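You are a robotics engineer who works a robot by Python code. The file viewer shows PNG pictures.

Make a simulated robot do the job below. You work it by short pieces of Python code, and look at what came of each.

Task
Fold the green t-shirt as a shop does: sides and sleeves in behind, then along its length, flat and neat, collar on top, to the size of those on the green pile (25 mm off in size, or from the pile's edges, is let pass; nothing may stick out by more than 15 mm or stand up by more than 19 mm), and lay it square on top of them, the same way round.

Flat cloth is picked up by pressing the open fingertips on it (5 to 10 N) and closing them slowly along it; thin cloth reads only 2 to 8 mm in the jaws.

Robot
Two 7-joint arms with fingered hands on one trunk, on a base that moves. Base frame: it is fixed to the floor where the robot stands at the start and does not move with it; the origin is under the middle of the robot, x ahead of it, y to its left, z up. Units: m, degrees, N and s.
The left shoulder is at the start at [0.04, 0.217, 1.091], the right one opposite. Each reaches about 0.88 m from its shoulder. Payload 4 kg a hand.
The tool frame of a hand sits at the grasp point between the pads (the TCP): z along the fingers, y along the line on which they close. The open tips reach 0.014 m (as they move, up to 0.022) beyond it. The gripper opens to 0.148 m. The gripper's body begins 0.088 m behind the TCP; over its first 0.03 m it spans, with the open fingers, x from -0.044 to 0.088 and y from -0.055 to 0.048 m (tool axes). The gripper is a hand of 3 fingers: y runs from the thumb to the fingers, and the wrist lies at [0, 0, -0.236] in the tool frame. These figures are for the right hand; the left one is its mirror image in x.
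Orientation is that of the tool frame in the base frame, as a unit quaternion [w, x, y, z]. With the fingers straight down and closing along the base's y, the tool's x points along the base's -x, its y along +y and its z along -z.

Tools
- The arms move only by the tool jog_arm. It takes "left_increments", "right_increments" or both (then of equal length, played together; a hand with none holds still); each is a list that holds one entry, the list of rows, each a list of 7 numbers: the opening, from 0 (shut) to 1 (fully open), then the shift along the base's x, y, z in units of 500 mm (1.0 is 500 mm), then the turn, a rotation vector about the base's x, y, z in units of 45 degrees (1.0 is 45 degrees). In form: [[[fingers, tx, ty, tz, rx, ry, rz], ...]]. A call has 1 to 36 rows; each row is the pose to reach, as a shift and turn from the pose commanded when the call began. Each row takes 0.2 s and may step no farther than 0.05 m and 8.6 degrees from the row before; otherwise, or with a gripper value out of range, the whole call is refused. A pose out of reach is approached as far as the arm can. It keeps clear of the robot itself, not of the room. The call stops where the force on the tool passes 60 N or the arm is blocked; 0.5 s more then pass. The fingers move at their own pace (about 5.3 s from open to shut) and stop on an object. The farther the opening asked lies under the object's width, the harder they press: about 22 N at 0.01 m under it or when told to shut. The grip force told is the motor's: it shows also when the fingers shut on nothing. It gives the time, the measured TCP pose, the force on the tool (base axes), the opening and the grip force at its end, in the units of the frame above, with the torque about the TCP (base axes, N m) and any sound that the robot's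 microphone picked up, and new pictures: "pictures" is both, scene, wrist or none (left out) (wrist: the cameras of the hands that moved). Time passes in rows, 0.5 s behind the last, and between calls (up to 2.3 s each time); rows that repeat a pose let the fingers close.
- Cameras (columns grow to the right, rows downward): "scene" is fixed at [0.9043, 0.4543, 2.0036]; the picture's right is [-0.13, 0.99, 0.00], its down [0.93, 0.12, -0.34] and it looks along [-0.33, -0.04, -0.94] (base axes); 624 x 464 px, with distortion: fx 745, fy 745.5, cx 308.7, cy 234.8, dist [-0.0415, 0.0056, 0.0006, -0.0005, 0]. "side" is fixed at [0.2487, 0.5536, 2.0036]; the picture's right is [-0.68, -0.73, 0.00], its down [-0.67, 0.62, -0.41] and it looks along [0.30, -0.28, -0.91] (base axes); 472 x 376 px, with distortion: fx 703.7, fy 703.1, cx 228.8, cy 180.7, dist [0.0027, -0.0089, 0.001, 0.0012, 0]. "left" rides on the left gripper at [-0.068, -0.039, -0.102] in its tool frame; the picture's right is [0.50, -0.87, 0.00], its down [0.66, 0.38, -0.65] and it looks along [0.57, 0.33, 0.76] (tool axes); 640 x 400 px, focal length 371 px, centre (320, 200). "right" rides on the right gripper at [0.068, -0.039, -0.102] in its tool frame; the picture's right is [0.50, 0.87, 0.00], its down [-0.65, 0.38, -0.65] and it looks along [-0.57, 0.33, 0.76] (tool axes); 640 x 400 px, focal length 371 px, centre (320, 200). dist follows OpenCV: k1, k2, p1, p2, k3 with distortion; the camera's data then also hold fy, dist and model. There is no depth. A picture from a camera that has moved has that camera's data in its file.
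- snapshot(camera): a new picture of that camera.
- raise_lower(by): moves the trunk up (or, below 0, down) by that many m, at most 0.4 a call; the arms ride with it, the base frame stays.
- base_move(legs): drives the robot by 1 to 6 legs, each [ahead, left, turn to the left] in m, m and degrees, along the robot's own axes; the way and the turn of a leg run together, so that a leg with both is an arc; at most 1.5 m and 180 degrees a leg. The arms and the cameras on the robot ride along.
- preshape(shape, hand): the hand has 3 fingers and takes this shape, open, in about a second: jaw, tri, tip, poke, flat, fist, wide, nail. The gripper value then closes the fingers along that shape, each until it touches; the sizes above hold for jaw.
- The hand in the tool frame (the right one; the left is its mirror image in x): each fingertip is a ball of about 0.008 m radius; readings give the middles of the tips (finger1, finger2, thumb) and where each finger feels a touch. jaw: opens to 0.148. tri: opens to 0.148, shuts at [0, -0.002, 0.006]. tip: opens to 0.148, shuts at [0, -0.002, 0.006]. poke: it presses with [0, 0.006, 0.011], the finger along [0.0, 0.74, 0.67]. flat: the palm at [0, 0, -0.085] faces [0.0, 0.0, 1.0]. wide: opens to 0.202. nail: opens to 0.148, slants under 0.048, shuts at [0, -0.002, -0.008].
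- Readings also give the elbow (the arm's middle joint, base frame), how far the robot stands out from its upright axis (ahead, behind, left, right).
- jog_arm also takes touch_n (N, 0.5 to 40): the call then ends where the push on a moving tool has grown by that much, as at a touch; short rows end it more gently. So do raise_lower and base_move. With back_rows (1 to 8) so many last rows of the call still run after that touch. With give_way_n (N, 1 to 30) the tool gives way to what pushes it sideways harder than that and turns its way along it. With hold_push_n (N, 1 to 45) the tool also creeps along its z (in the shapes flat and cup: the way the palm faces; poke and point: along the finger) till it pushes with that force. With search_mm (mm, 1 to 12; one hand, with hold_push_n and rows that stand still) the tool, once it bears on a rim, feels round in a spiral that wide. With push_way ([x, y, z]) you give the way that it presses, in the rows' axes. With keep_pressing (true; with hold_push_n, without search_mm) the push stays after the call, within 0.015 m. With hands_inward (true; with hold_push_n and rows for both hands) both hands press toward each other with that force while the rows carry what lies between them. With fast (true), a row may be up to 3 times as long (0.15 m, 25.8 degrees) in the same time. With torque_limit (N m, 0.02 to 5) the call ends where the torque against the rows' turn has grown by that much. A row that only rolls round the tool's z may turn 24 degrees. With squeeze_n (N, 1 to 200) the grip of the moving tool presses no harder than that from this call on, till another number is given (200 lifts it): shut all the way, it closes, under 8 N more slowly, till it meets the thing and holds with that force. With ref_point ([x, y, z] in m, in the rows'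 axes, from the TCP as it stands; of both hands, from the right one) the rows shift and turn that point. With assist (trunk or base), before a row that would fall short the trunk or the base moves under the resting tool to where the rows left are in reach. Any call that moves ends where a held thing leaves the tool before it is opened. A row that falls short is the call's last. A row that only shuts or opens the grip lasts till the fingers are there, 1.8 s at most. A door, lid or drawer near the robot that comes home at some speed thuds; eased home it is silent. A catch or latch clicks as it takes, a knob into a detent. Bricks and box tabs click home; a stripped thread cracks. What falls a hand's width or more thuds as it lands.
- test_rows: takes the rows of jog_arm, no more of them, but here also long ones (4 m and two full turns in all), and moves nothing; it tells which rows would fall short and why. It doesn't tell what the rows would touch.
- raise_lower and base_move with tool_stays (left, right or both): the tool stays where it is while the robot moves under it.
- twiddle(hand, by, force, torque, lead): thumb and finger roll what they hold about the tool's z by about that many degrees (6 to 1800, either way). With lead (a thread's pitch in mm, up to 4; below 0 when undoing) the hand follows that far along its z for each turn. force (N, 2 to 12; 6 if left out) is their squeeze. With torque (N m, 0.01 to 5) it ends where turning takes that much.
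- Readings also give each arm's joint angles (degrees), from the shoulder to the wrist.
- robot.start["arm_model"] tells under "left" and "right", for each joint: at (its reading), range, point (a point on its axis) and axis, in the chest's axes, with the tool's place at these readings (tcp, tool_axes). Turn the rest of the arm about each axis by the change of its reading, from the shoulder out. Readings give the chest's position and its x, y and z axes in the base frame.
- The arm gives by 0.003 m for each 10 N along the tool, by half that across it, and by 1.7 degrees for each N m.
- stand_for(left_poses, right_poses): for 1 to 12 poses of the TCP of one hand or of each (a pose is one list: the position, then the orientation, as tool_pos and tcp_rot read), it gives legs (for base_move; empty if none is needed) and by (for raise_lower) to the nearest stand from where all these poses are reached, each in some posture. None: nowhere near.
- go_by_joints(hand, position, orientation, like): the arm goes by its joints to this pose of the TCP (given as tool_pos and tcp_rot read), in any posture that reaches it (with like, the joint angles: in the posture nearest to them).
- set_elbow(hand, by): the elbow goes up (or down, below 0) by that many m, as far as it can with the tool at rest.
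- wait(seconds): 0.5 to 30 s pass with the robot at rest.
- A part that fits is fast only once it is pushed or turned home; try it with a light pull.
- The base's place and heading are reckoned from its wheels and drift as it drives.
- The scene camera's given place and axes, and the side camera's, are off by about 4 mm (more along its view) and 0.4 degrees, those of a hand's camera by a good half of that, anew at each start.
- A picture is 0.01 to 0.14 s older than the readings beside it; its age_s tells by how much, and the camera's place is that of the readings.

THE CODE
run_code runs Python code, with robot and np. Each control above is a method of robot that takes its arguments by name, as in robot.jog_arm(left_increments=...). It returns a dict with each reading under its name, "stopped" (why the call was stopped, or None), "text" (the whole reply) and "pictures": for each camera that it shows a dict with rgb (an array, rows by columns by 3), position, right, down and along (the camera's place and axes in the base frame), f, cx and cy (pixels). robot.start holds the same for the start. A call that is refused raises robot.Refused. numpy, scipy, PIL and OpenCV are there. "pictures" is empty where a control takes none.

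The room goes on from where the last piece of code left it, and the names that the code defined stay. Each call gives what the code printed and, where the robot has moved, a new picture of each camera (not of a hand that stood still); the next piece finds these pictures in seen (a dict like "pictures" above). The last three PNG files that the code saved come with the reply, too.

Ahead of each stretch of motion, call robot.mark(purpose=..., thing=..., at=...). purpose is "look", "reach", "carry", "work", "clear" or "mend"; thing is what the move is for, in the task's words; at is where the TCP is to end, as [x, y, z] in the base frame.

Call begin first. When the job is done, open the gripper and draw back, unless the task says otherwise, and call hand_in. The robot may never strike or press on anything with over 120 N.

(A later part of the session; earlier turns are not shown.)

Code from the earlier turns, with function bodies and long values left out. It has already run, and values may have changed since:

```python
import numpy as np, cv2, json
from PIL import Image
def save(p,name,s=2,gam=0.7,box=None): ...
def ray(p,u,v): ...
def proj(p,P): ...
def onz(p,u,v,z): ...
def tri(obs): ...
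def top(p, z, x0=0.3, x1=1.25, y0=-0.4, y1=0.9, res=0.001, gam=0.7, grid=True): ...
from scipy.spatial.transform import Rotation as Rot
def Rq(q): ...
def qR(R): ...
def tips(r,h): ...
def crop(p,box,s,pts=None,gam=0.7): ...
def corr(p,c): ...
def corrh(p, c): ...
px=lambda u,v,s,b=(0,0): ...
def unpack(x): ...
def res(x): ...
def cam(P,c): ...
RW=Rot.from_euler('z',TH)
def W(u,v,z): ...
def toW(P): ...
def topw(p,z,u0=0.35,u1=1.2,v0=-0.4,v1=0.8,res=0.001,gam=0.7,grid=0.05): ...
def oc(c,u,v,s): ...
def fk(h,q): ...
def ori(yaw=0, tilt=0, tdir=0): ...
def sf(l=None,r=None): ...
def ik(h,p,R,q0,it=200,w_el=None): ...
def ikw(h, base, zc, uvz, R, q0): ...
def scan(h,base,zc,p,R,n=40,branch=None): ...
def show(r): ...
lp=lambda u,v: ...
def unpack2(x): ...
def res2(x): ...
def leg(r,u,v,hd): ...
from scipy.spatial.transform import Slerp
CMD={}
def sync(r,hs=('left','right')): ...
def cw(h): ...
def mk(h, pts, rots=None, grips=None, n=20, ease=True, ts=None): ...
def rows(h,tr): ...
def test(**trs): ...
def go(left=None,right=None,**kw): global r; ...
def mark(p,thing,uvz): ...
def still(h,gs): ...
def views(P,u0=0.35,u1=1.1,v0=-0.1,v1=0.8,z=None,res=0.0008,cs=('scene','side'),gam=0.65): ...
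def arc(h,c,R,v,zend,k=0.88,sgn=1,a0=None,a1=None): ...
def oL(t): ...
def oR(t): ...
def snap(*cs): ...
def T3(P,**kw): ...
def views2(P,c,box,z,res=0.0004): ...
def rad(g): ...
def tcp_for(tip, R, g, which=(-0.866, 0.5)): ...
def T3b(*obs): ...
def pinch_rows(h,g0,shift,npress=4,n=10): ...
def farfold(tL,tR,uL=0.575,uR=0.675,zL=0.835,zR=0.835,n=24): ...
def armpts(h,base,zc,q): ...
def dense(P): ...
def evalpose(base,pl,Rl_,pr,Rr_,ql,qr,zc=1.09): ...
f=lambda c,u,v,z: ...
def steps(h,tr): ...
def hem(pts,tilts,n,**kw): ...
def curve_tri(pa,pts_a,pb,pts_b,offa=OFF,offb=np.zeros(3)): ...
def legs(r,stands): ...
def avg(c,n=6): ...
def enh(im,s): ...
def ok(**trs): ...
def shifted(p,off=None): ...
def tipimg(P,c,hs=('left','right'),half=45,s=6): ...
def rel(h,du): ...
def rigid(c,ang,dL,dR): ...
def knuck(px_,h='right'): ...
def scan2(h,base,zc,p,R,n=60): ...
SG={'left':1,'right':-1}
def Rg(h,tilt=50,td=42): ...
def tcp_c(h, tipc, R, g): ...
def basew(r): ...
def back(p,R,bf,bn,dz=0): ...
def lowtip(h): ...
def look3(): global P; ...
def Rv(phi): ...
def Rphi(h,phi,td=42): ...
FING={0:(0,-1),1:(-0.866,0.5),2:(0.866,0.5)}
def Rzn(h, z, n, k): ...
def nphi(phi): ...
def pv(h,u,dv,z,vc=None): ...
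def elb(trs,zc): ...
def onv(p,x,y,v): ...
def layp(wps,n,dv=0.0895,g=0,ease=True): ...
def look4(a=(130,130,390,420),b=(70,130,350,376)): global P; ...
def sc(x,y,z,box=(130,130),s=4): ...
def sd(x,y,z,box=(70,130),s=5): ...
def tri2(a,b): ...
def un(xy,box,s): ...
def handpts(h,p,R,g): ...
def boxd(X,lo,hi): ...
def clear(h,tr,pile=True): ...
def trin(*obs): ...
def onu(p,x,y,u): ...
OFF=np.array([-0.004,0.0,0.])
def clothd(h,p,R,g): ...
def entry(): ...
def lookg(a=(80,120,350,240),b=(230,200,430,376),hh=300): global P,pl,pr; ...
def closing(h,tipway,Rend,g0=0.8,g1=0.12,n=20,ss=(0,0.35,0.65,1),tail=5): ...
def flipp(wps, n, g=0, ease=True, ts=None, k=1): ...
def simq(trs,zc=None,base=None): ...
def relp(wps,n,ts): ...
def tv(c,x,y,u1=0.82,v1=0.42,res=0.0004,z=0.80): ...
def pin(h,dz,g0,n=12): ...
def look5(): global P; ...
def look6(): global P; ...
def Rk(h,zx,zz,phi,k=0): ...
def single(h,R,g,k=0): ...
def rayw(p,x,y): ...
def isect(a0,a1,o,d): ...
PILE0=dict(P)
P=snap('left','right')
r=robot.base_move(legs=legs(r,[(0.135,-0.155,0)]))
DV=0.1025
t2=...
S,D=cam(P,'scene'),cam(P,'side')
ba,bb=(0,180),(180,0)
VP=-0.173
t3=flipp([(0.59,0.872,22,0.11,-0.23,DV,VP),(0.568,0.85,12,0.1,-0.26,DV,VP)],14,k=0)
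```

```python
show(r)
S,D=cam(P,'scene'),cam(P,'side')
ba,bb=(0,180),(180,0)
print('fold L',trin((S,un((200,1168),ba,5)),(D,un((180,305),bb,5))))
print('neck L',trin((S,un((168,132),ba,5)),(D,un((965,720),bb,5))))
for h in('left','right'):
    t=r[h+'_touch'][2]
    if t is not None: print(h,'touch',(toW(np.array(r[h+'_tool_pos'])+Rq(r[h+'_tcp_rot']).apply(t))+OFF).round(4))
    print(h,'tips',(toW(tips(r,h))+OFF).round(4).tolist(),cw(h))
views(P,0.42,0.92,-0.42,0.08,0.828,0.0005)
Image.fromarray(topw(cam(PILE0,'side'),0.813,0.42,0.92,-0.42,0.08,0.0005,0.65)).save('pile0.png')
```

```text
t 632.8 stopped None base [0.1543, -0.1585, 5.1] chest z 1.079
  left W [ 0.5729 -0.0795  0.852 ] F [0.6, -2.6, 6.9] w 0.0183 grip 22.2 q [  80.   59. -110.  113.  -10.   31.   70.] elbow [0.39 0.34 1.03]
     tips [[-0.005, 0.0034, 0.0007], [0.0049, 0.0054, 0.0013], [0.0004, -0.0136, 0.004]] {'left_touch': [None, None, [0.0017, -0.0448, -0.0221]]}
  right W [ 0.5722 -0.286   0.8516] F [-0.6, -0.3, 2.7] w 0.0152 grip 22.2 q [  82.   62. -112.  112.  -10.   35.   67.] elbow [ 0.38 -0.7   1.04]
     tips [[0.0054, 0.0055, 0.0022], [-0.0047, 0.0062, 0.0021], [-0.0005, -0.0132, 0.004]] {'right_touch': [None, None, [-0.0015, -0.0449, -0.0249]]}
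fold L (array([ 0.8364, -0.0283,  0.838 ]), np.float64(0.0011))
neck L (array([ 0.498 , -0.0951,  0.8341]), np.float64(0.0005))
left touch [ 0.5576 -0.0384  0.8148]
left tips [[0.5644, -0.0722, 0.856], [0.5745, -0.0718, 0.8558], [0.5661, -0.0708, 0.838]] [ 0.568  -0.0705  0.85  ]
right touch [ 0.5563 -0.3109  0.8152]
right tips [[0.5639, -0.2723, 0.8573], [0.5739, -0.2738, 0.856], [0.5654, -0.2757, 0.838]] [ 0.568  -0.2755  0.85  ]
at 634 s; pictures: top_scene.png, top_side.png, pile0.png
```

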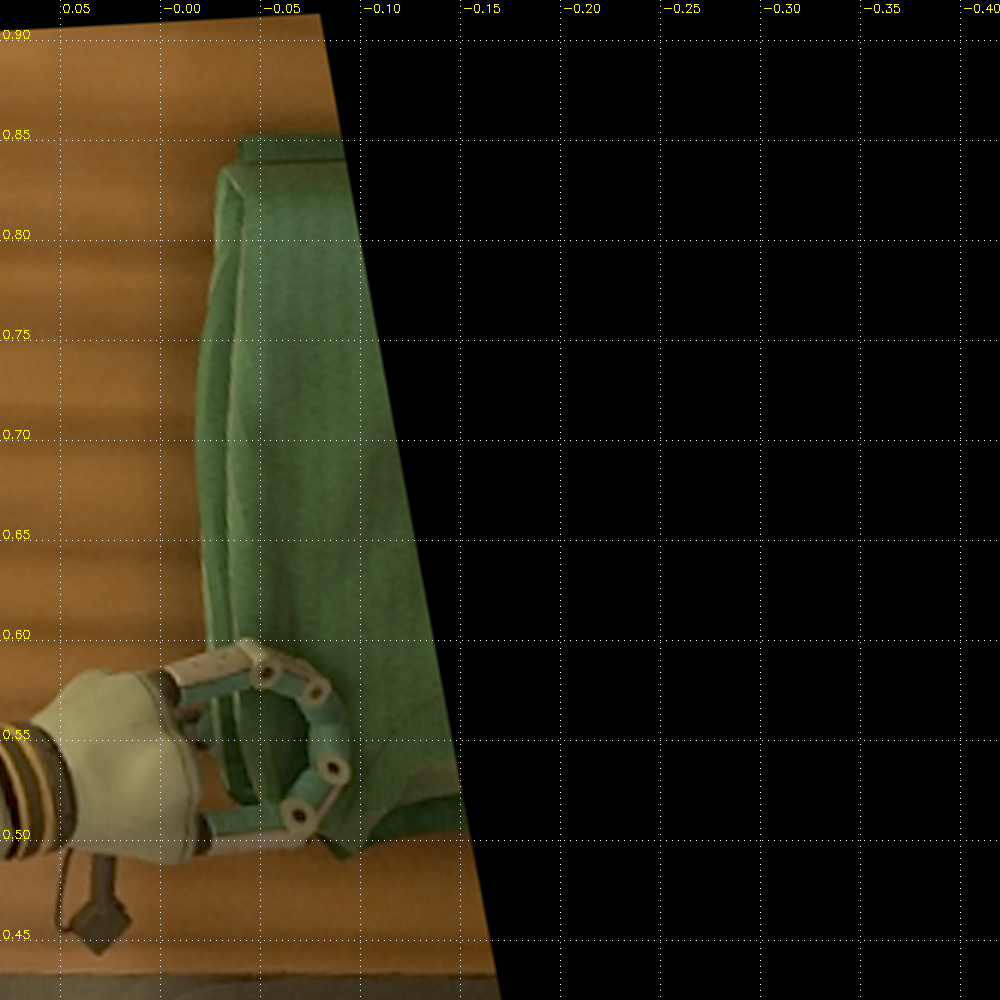

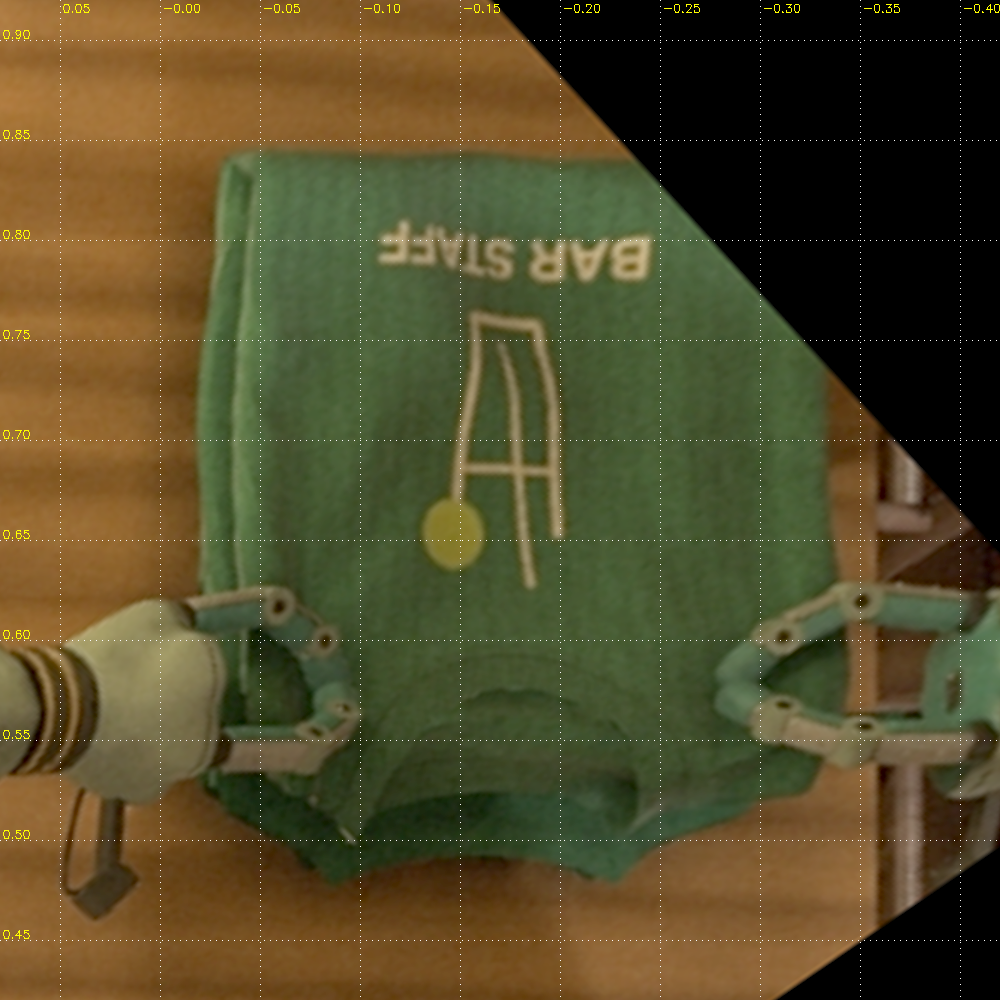

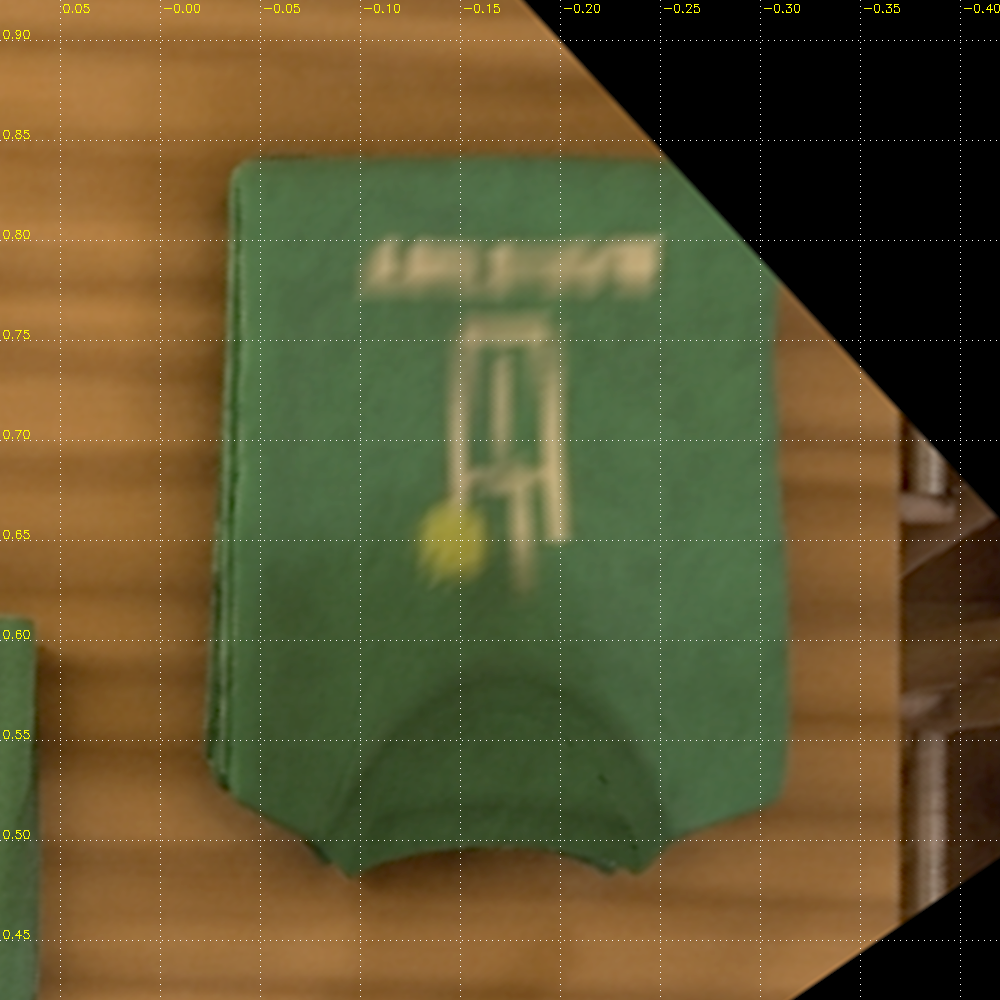

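```python
sync(r)
for h in('left','right'): CMD[h][2]=0.0
mark('clear','green t-shirt on the pile',(0.55,-0.0,0.875))
rel={}
for h in('left','right'):
    p0=cw(h);s=SG[h];R0=CMD[h][1];R1=Rk(h,0.1,-0.33,10)
    tr=[]
    # opening: the fingers need about 2 s; the hand rises ahead of the thumb
    for i in range(1,13):
        f=min(1,i/10);g=0.13+0.32*min(1,i/11)
        tr.append((p0+[0,s*0.004*f,0.002+0.017*f],Slerp([0,1],Rot.concatenate([R0,R1]))(f),g))
    p1=tr[-1][0];tr.append(tr[-1])
    for i in range(1,13):
        f=i/12;e=0.35*f+0.65*f*f*(3-2*f)
        tr.append((p1+[-0.014*e,s*0.068*e,0.0],Rk(h,0.1,-0.33-0.12*e,10),0.45))
    rel[h]=tr
print([steps(h,rel[h]) for h in rel],[clear(h,rel[h]) for h in rel]);simq(rel);print(r['stands out'])
if ok(**rel): go(**rel)
lookg(a=(0,180,200,464),b=(180,0,472,200),hh=400)
```

```text
[(np.float64(0.0076), np.float64(0.66)), (np.float64(0.0076), np.float64(0.66))] [(0.0051, 0, 'thumb'), (0.0048, 0, 'thumb')]
left min [  80.   59. -125.  112.  -23.   29.   71.] max [  99.   67. -110.  115.  -10.   38.   81.] end [  99.   67. -125.  114.  -23.   38.   81.] err 0.0001 elbow v [0.353 0.381]
right min [  82.   62. -126.  111.  -25.   33.   68.] max [ 100.   70. -112.  114.  -10.   43.   79.] end [ 100.   70. -126.  113.  -25.   43.   79.] err 0.0001 elbow v [-0.713 -0.686]
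[0.48, 0.28, 0.59, 0.6]
t 639.6 stopped None base [0.1543, -0.1585, 5.1] chest z 1.079
  left W [ 0.5587 -0.0084  0.8698] F [-0.1, -2.0, 1.9] w 0.0659 grip 0.0 q [  99.   68. -124.  115.  -24.   38.   81.] elbow [0.34 0.37 1.09]
     tips [[-0.0361, 0.0194, 0.0062], [0.0346, 0.0202, 0.0057], [0.0005, -0.0413, 0.0064]] {}
  right W [ 0.5576 -0.3574  0.8699] F [-1.5, -0.3, 0.2] w 0.0651 grip 0.1 q [ 100.   70. -125.  114.  -26.   42.   80.] elbow [ 0.33 -0.72  1.09]
     tips [[0.0365, 0.021, 0.0062], [-0.0355, 0.0194, 0.006], [0.0, -0.0413, 0.006]] {}
at 640 s; pictures: scene, right, left, side, hands.png, b.png, a.png
```

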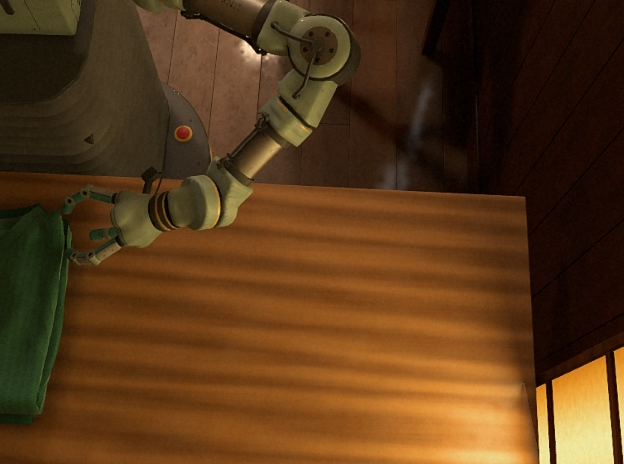

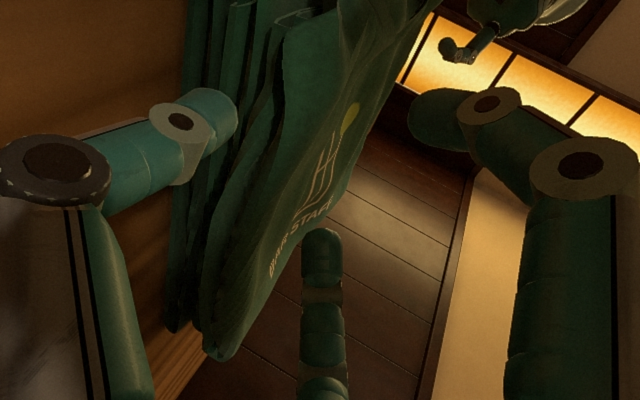

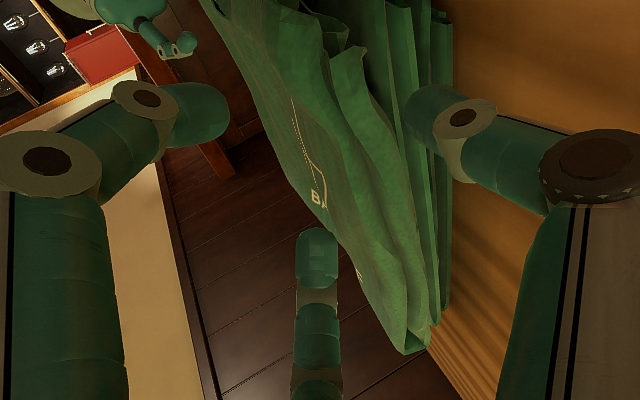

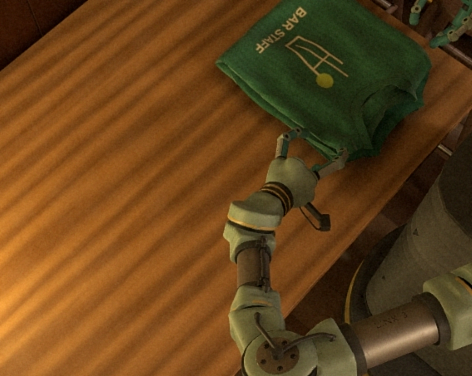

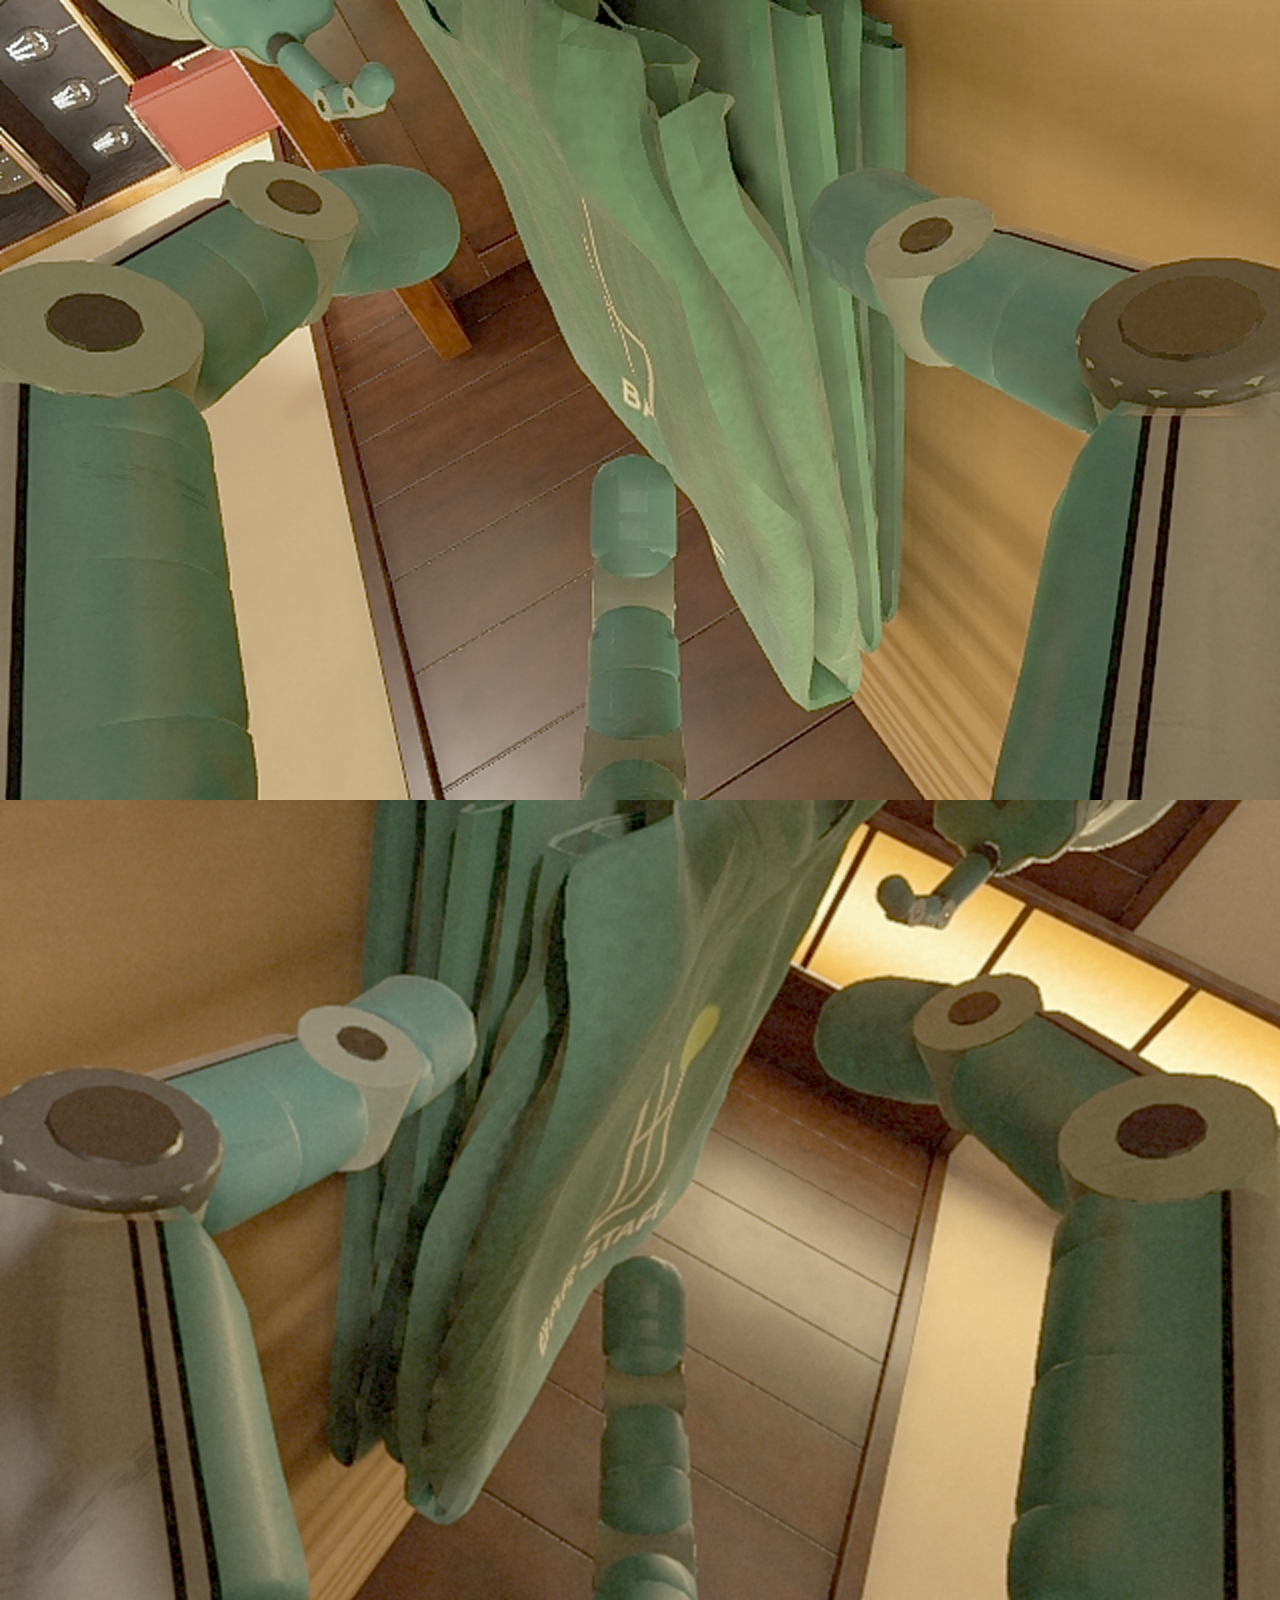

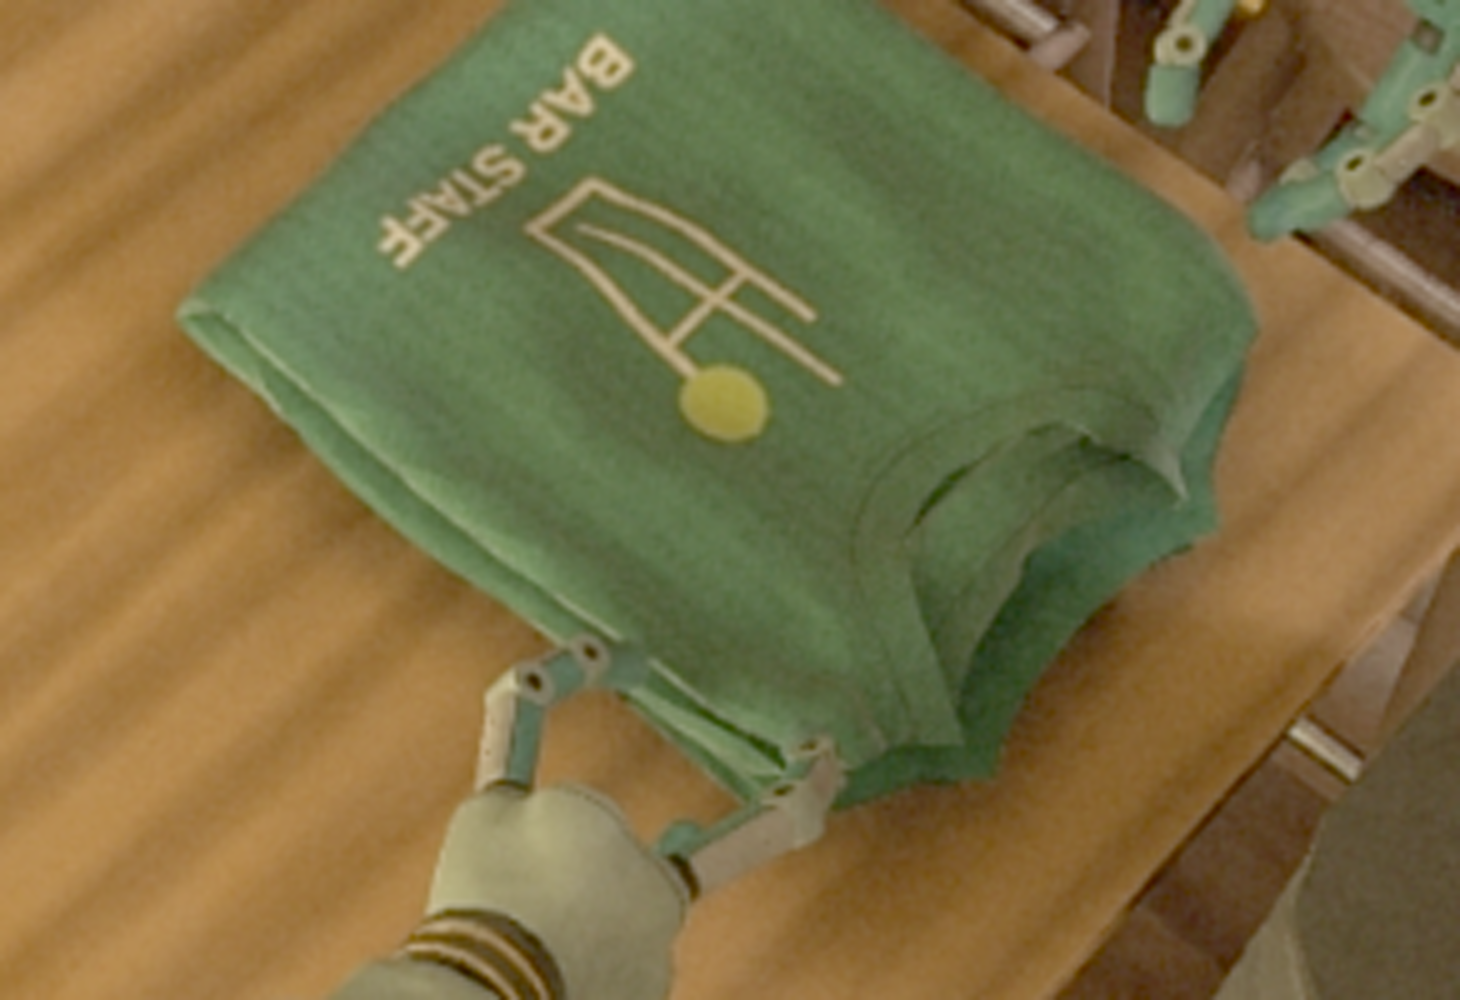

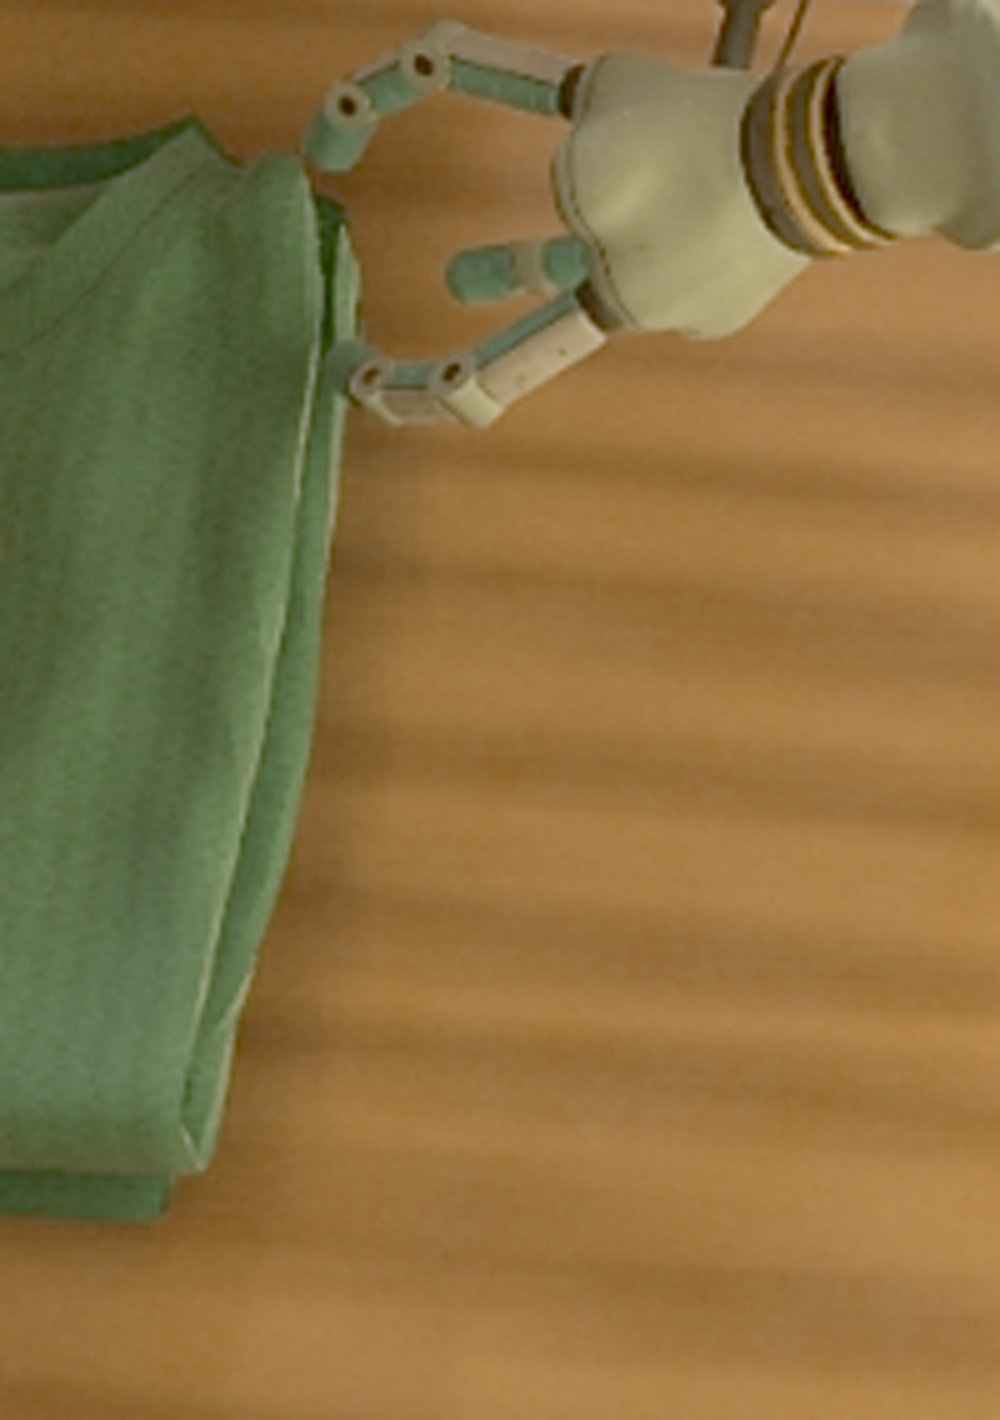

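```python
def elev(p,v,u0=0.46,u1=0.88,z0=0.77,z1=0.89,res=0.0003,gam=0.5):
    us=u0+res*np.arange(int((u1-u0)/res));zs=z1-res*np.arange(int((z1-z0)/res))
    U,Z=np.meshgrid(us,zs)
    uv=proj(p,RW.apply(np.stack([U.ravel(),np.full(U.size,v),Z.ravel()],1))).astype(np.float32)
    im=cv2.remap(p['rgb'],uv[:,0].reshape(U.shape),uv[:,1].reshape(U.shape),cv2.INTER_CUBIC)
    im=(255*(im/255.)**gam).astype(np.uint8).copy()
    for z in np.arange(np.ceil(z0*100)/100,z1,0.01):
        y=int(round((z1-z)/res));im[y:y+1,::8]=255;cv2.putText(im,'%.2f'%z,(2,y-2),0,0.4,(255,255,0),1)
    for u in np.arange(np.ceil(u0*20)/20,u1,0.05):
        x=int(round((u-u0)/res));im[::8,x:x+1]=255;cv2.putText(im,'%.2f'%u,(x+2,12),0,0.4,(255,255,0),1)
    return im
def level(p,yaw,pitch=0,f=900,w=1400,hh=600,gam=0.5):
    # a level virtual camera at the same place; yaw, pitch in the work frame
    a=np.array([np.cos(np.radians(yaw))*np.cos(np.radians(pitch)),np.sin(np.radians(yaw))*np.cos(np.radians(pitch)),np.sin(np.radians(pitch))])
    rt=np.cross(a,[0,0,1.]);rt/=np.linalg.norm(rt);dn=np.cross(a,rt)
    q=dict(position=np.array(p['position']),along=RW.apply(a),right=RW.apply(rt),down=RW.apply(dn),f=f,cx=w/2,cy=hh/2)
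    X,Y=np.meshgrid(np.arange(w),np.arange(hh))
    d=q['along']+((X.ravel()-w/2)/f)[:,None]*q['right']+((Y.ravel()-hh/2)/f)[:,None]*q['down']
    uv=proj(p,q['position']+d).astype(np.float32)
    q['rgb']=cv2.remap(p['rgb'],uv[:,0].reshape(X.shape),uv[:,1].reshape(X.shape),cv2.INTER_CUBIC)
    q['im']=(255*(q['rgb']/255.)**gam).astype(np.uint8)
    return q
P['left']=avg('left',4);P['right']=avg('right',6);pl=shifted(P['left']);pr=shifted(P['right'])
print(toW(pl['position']),toW(pr['position']))
Image.fromarray(np.vstack([elev(pl,-0.03),elev(pr,-0.32,gam=0.42)])).save('elev.png')
LL=level(pl,-45,-14,1100);LR=level(pr,45,-14,1100,gam=0.42)
Image.fromarray(np.vstack([LL['im'],LR['im']])).save('level.png')
Image.fromarray(topw(cam(P,'side'),0.835,0.44,0.9,-0.40,0.06,0.0004,0.6)).save('top_side.png')
```

```text
[0.4693 0.0978 0.8884] [ 0.4682 -0.4428  0.887 ]
at 640 s; pictures: elev.png, level.png, top_side.png
```

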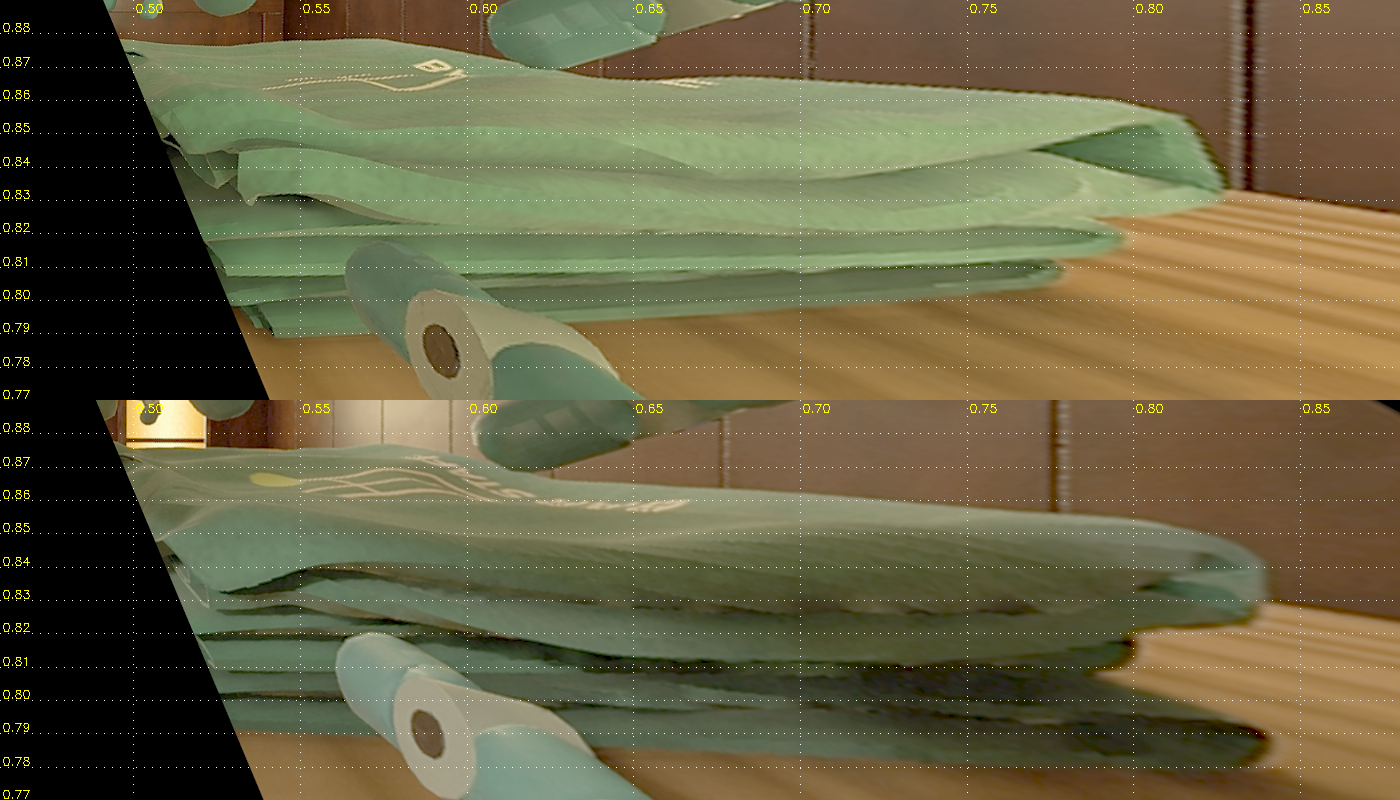

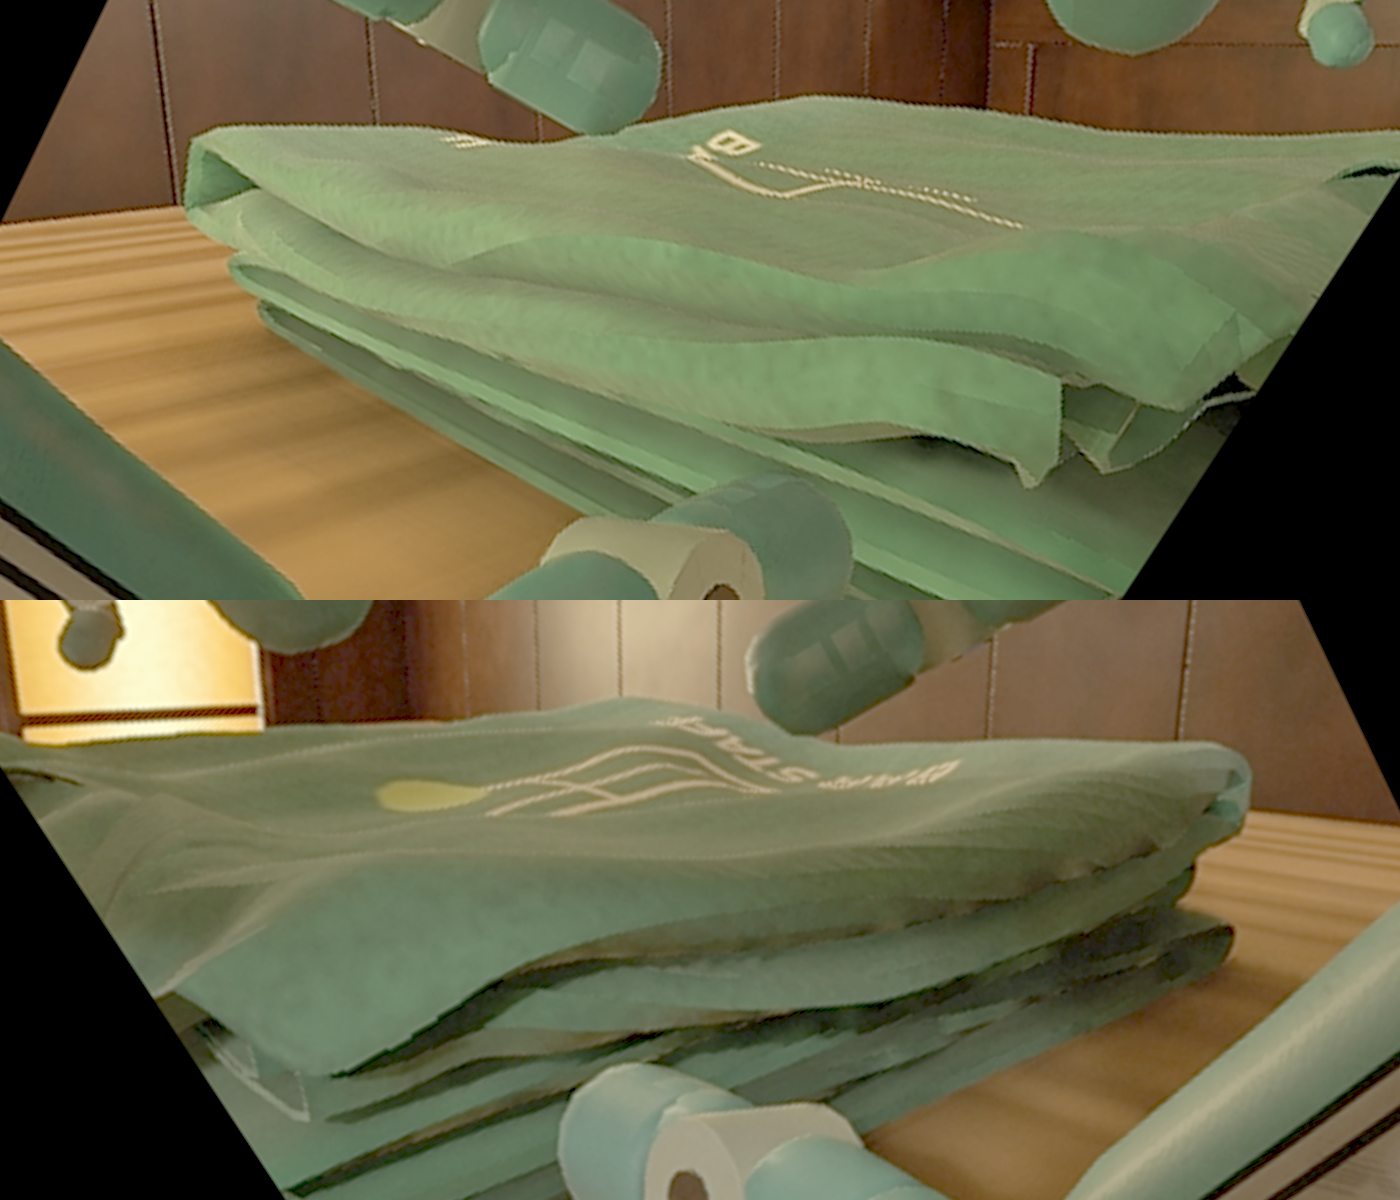

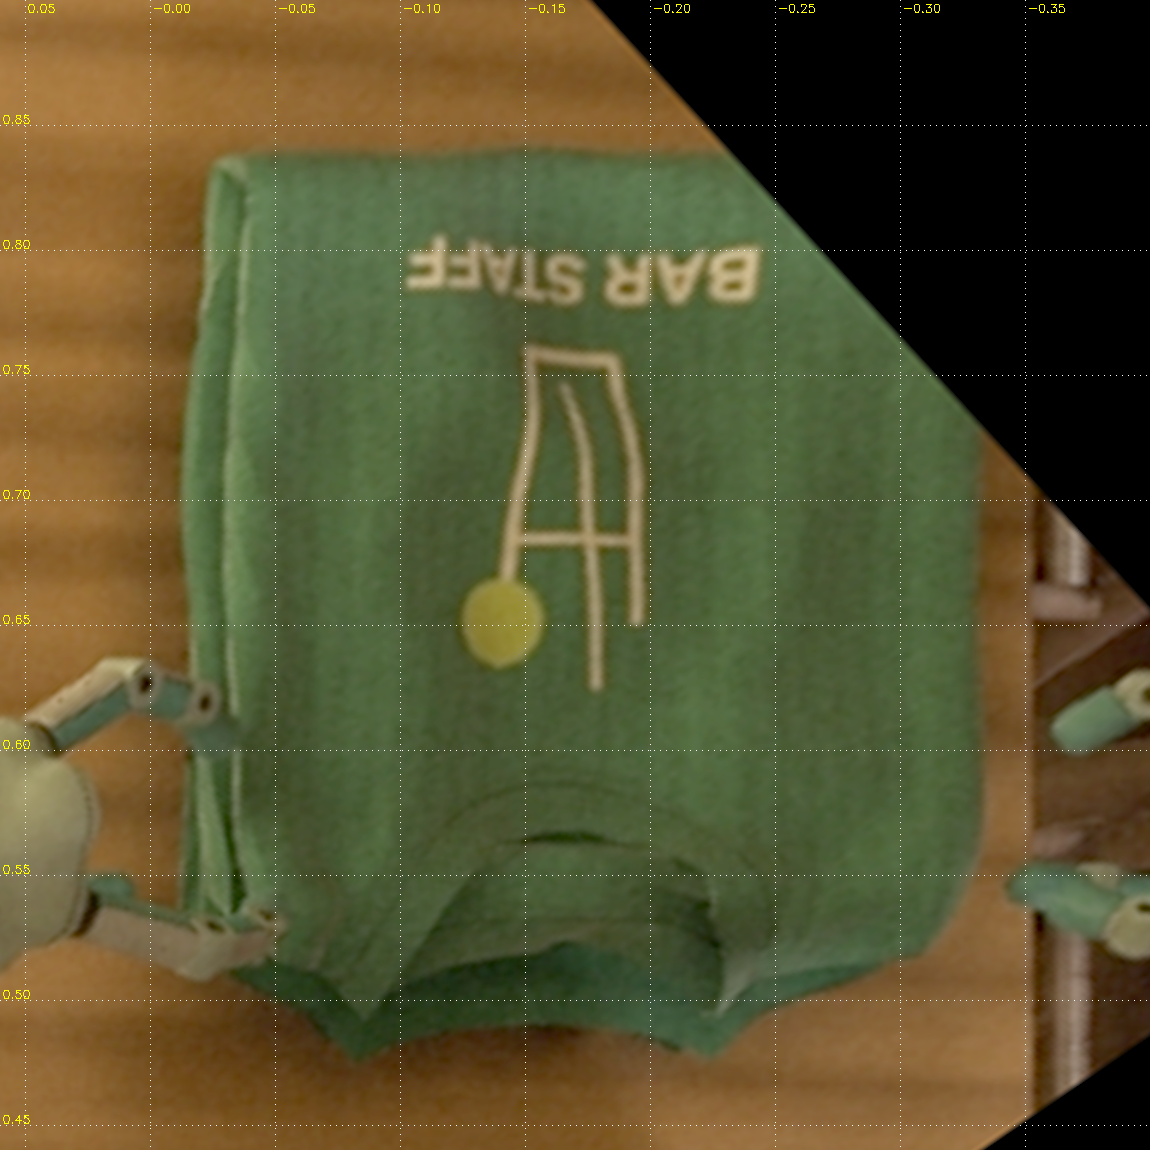

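```python
def ts_(x,y,u1=0.9,v1=0.06,res=0.0004,z=0.835): return tv('side',x,y,u1,v1,res,z)
S=cam(P,'scene');ba=(0,180)
print('B',trin(ts_(742,272),(LR,(940,172))),trin(ts_(742,272),(LL,(735,143))),trin((LL,(735,143)),(LR,(940,172))))
print('F',trin(ts_(425,268),(LR,(680,122))),trin(ts_(425,268),(LL,(465,141))))
print('glass R corner',trin(ts_(617,360),(LR,(775,192))),trin(ts_(617,360),(LL,(695,157))))
print('lemon',trin(ts_(503,622),(LR,(432,195))))
print('straw end',trin(ts_(597,688),(LR,(490,213))),'glass top R',trin(ts_(637,622),(LR,(555,215))))
print('fold corner top L',trin((S,un((183,1130),ba,5)),(LL,(205,147))),'fold corner bottom L',trin((S,un((205,1168),ba,5)),(LL,(187,208))))
print('hem corner L',trin((S,un((345,228),ba,5)),(LL,(1060,380))))
print('pile far L',trin((cam(PILE0,'side'),(219.3,63.6)),(LL,(232,265))))
# silhouette of the right edge in the side camera, met with the right camera's top outline
for x,y in[(978,450),(975,600),(983,780),(975,870),(925,950)]:
    p,xy=ts_(x,y);print([toW(onz(p,*xy,z)).round(4).tolist() for z in(0.82,0.835,0.85)])
```

```text
B (array([ 0.7905, -0.2354,  0.8382]), np.float64(0.0007)) (array([ 0.7868, -0.2358,  0.8405]), np.float64(0.0033)) (array([ 0.7855, -0.2393,  0.8401]), np.float64(0.0007))
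F (array([ 0.7902, -0.1059,  0.8464]), np.float64(0.0025)) (array([ 0.7851, -0.1041,  0.8507]), np.float64(0.0028))
glass R corner (array([ 0.7581, -0.1899,  0.8303]), np.float64(0.0002)) (array([ 0.753 , -0.1828,  0.8422]), np.float64(0.0005))
lemon (array([ 0.6511, -0.1409,  0.8355]), np.float64(0.0))
straw end (array([ 0.633 , -0.186 ,  0.8329]), np.float64(0.0083)) glass top R (array([ 0.6536, -0.197 ,  0.8343]), np.float64(0.0023))
fold corner top L (array([ 0.8254, -0.034 ,  0.8501]), np.float64(0.004)) fold corner bottom L (array([ 0.8351, -0.0311,  0.8305]), np.float64(0.0028))
hem corner L (array([ 0.5316, -0.0276,  0.8444]), np.float64(0.0011))
pile far L (array([ 0.839 , -0.0455,  0.8092]), np.float64(0.0023))
[[0.7256, -0.3423, 0.82], [0.7201, -0.3312, 0.835], [0.7147, -0.3202, 0.85]]
[[0.6648, -0.341, 0.82], [0.6601, -0.33, 0.835], [0.6554, -0.319, 0.85]]
[[0.5919, -0.3443, 0.82], [0.5881, -0.3332, 0.835], [0.5844, -0.3221, 0.85]]
[[0.5554, -0.341, 0.82], [0.5521, -0.33, 0.835], [0.5488, -0.319, 0.85]]
[[0.523, -0.3208, 0.82], [0.5201, -0.31, 0.835], [0.5172, -0.2992, 0.85]]
at 640 s; pictures: none, as the robot has not moved
```

```python
def lowtips(h,p,R,g):
    T=np.array([[*(np.array(FING[k])*(0.008+0.074*g)),0.006] for k in range(3)])
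    X=(RW.inv()*R).apply(T)+p
    return X[np.argsort(X[:,2])]
def tcp_for(h,mid,R,g):
    # TCP such that the middle of the two lowest tips is at mid
    return np.array(mid,float)-lowtips(h,np.zeros(3),R,g)[:2].mean(0)
GT=0.55
RT={h:Rk(h,0.0,-0.62,60) for h in('left','right')}
tk={}
for h,v in(('left',0.012),('right',-0.36)):
    p=tcp_for(h,(0.69,v,0.826),RT[h],GT);p0=cw(h)
    mid=(p0+p)/2+[0,SG[h]*0.008,0.008]
    tk[h]=mk(h,[mid,p],[Rk(h,0.05,-0.54,35),RT[h]],[0.5,GT],n=14)
    print(h,p.round(4),lowtips(h,p,RT[h],GT).round(4).tolist())
    print([lowtips(h,*t)[:,1].round(3).tolist() for t in tk[h][::3]])
print([steps(h,tk[h]) for h in tk],[clear(h,tk[h]) for h in tk]);simq(tk)
mark('reach','bulging sides of the green t-shirt',tk['left'][-1][0])
if ok(**tk): go(**tk)
lookg(a=(0,180,200,464),b=(180,0,472,200),hh=400)
```

```text
left [0.6916 0.0043 0.8498] [[0.7321, 0.0135, 0.8236], [0.6479, 0.0105, 0.8284], [0.6949, -0.0264, 0.8879]]
[[0.014, -0.004, -0.017], [0.019, 0.004, -0.014], [0.021, 0.011, -0.015], [0.018, 0.014, -0.02], [0.014, 0.012, -0.025]]
right [ 0.6916 -0.3523  0.8498] [[0.7321, -0.3615, 0.8236], [0.6479, -0.3585, 0.8284], [0.6949, -0.3216, 0.8879]]
[[-0.36, -0.343, -0.33], [-0.366, -0.351, -0.333], [-0.369, -0.358, -0.332], [-0.365, -0.362, -0.328], [-0.362, -0.36, -0.323]]
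[(np.float64(0.013), np.float64(5.0)), (np.float64(0.0131), np.float64(5.0))] [(0.0316, 13, 'f2'), (0.0316, 13, 'f1')]
left min [  99.   41. -135.   76.  -24.   39.   83.] max [ 104.   66. -125.  113.  -14.   63.  117.] end [ 101.   41. -135.   76.  -14.   63.  117.] err 0.0001 elbow v [0.28  0.379]
right min [ 100.   44. -135.   75.  -26.   44.   81.] max [ 104.   69. -125.  112.  -17.   67.  116.] end [ 101.   44. -135.   75.  -17.   67.  116.] err 0.0002 elbow v [-0.711 -0.616]
t 643.1 stopped None base [0.1543, -0.1585, 5.1] chest z 1.0776
  left W [ 0.6964 -0.006   0.8482] F [-0.1, -1.7, 1.4] w 0.0803 grip 0.0 q [  99.   45. -127.   78.  -22.   62.  123.] elbow [0.46 0.28 1.1 ]
     tips [[-0.0418, 0.024, 0.0058], [0.042, 0.0243, 0.0061], [-0.0004, -0.0484, 0.0056]] {}
  right W [ 0.6967 -0.3618  0.8487] F [-1.6, -0.1, -0.1] w 0.08 grip 0.1 q [  98.   47. -126.   76.  -25.   66.  122.] elbow [ 0.45 -0.64  1.1 ]
     tips [[0.0415, 0.0236, 0.0064], [-0.042, 0.0241, 0.0065], [0.0007, -0.0482, 0.0066]] {}
at 643 s; pictures: scene, right, left, side, hands.png, b.png, a.png
```

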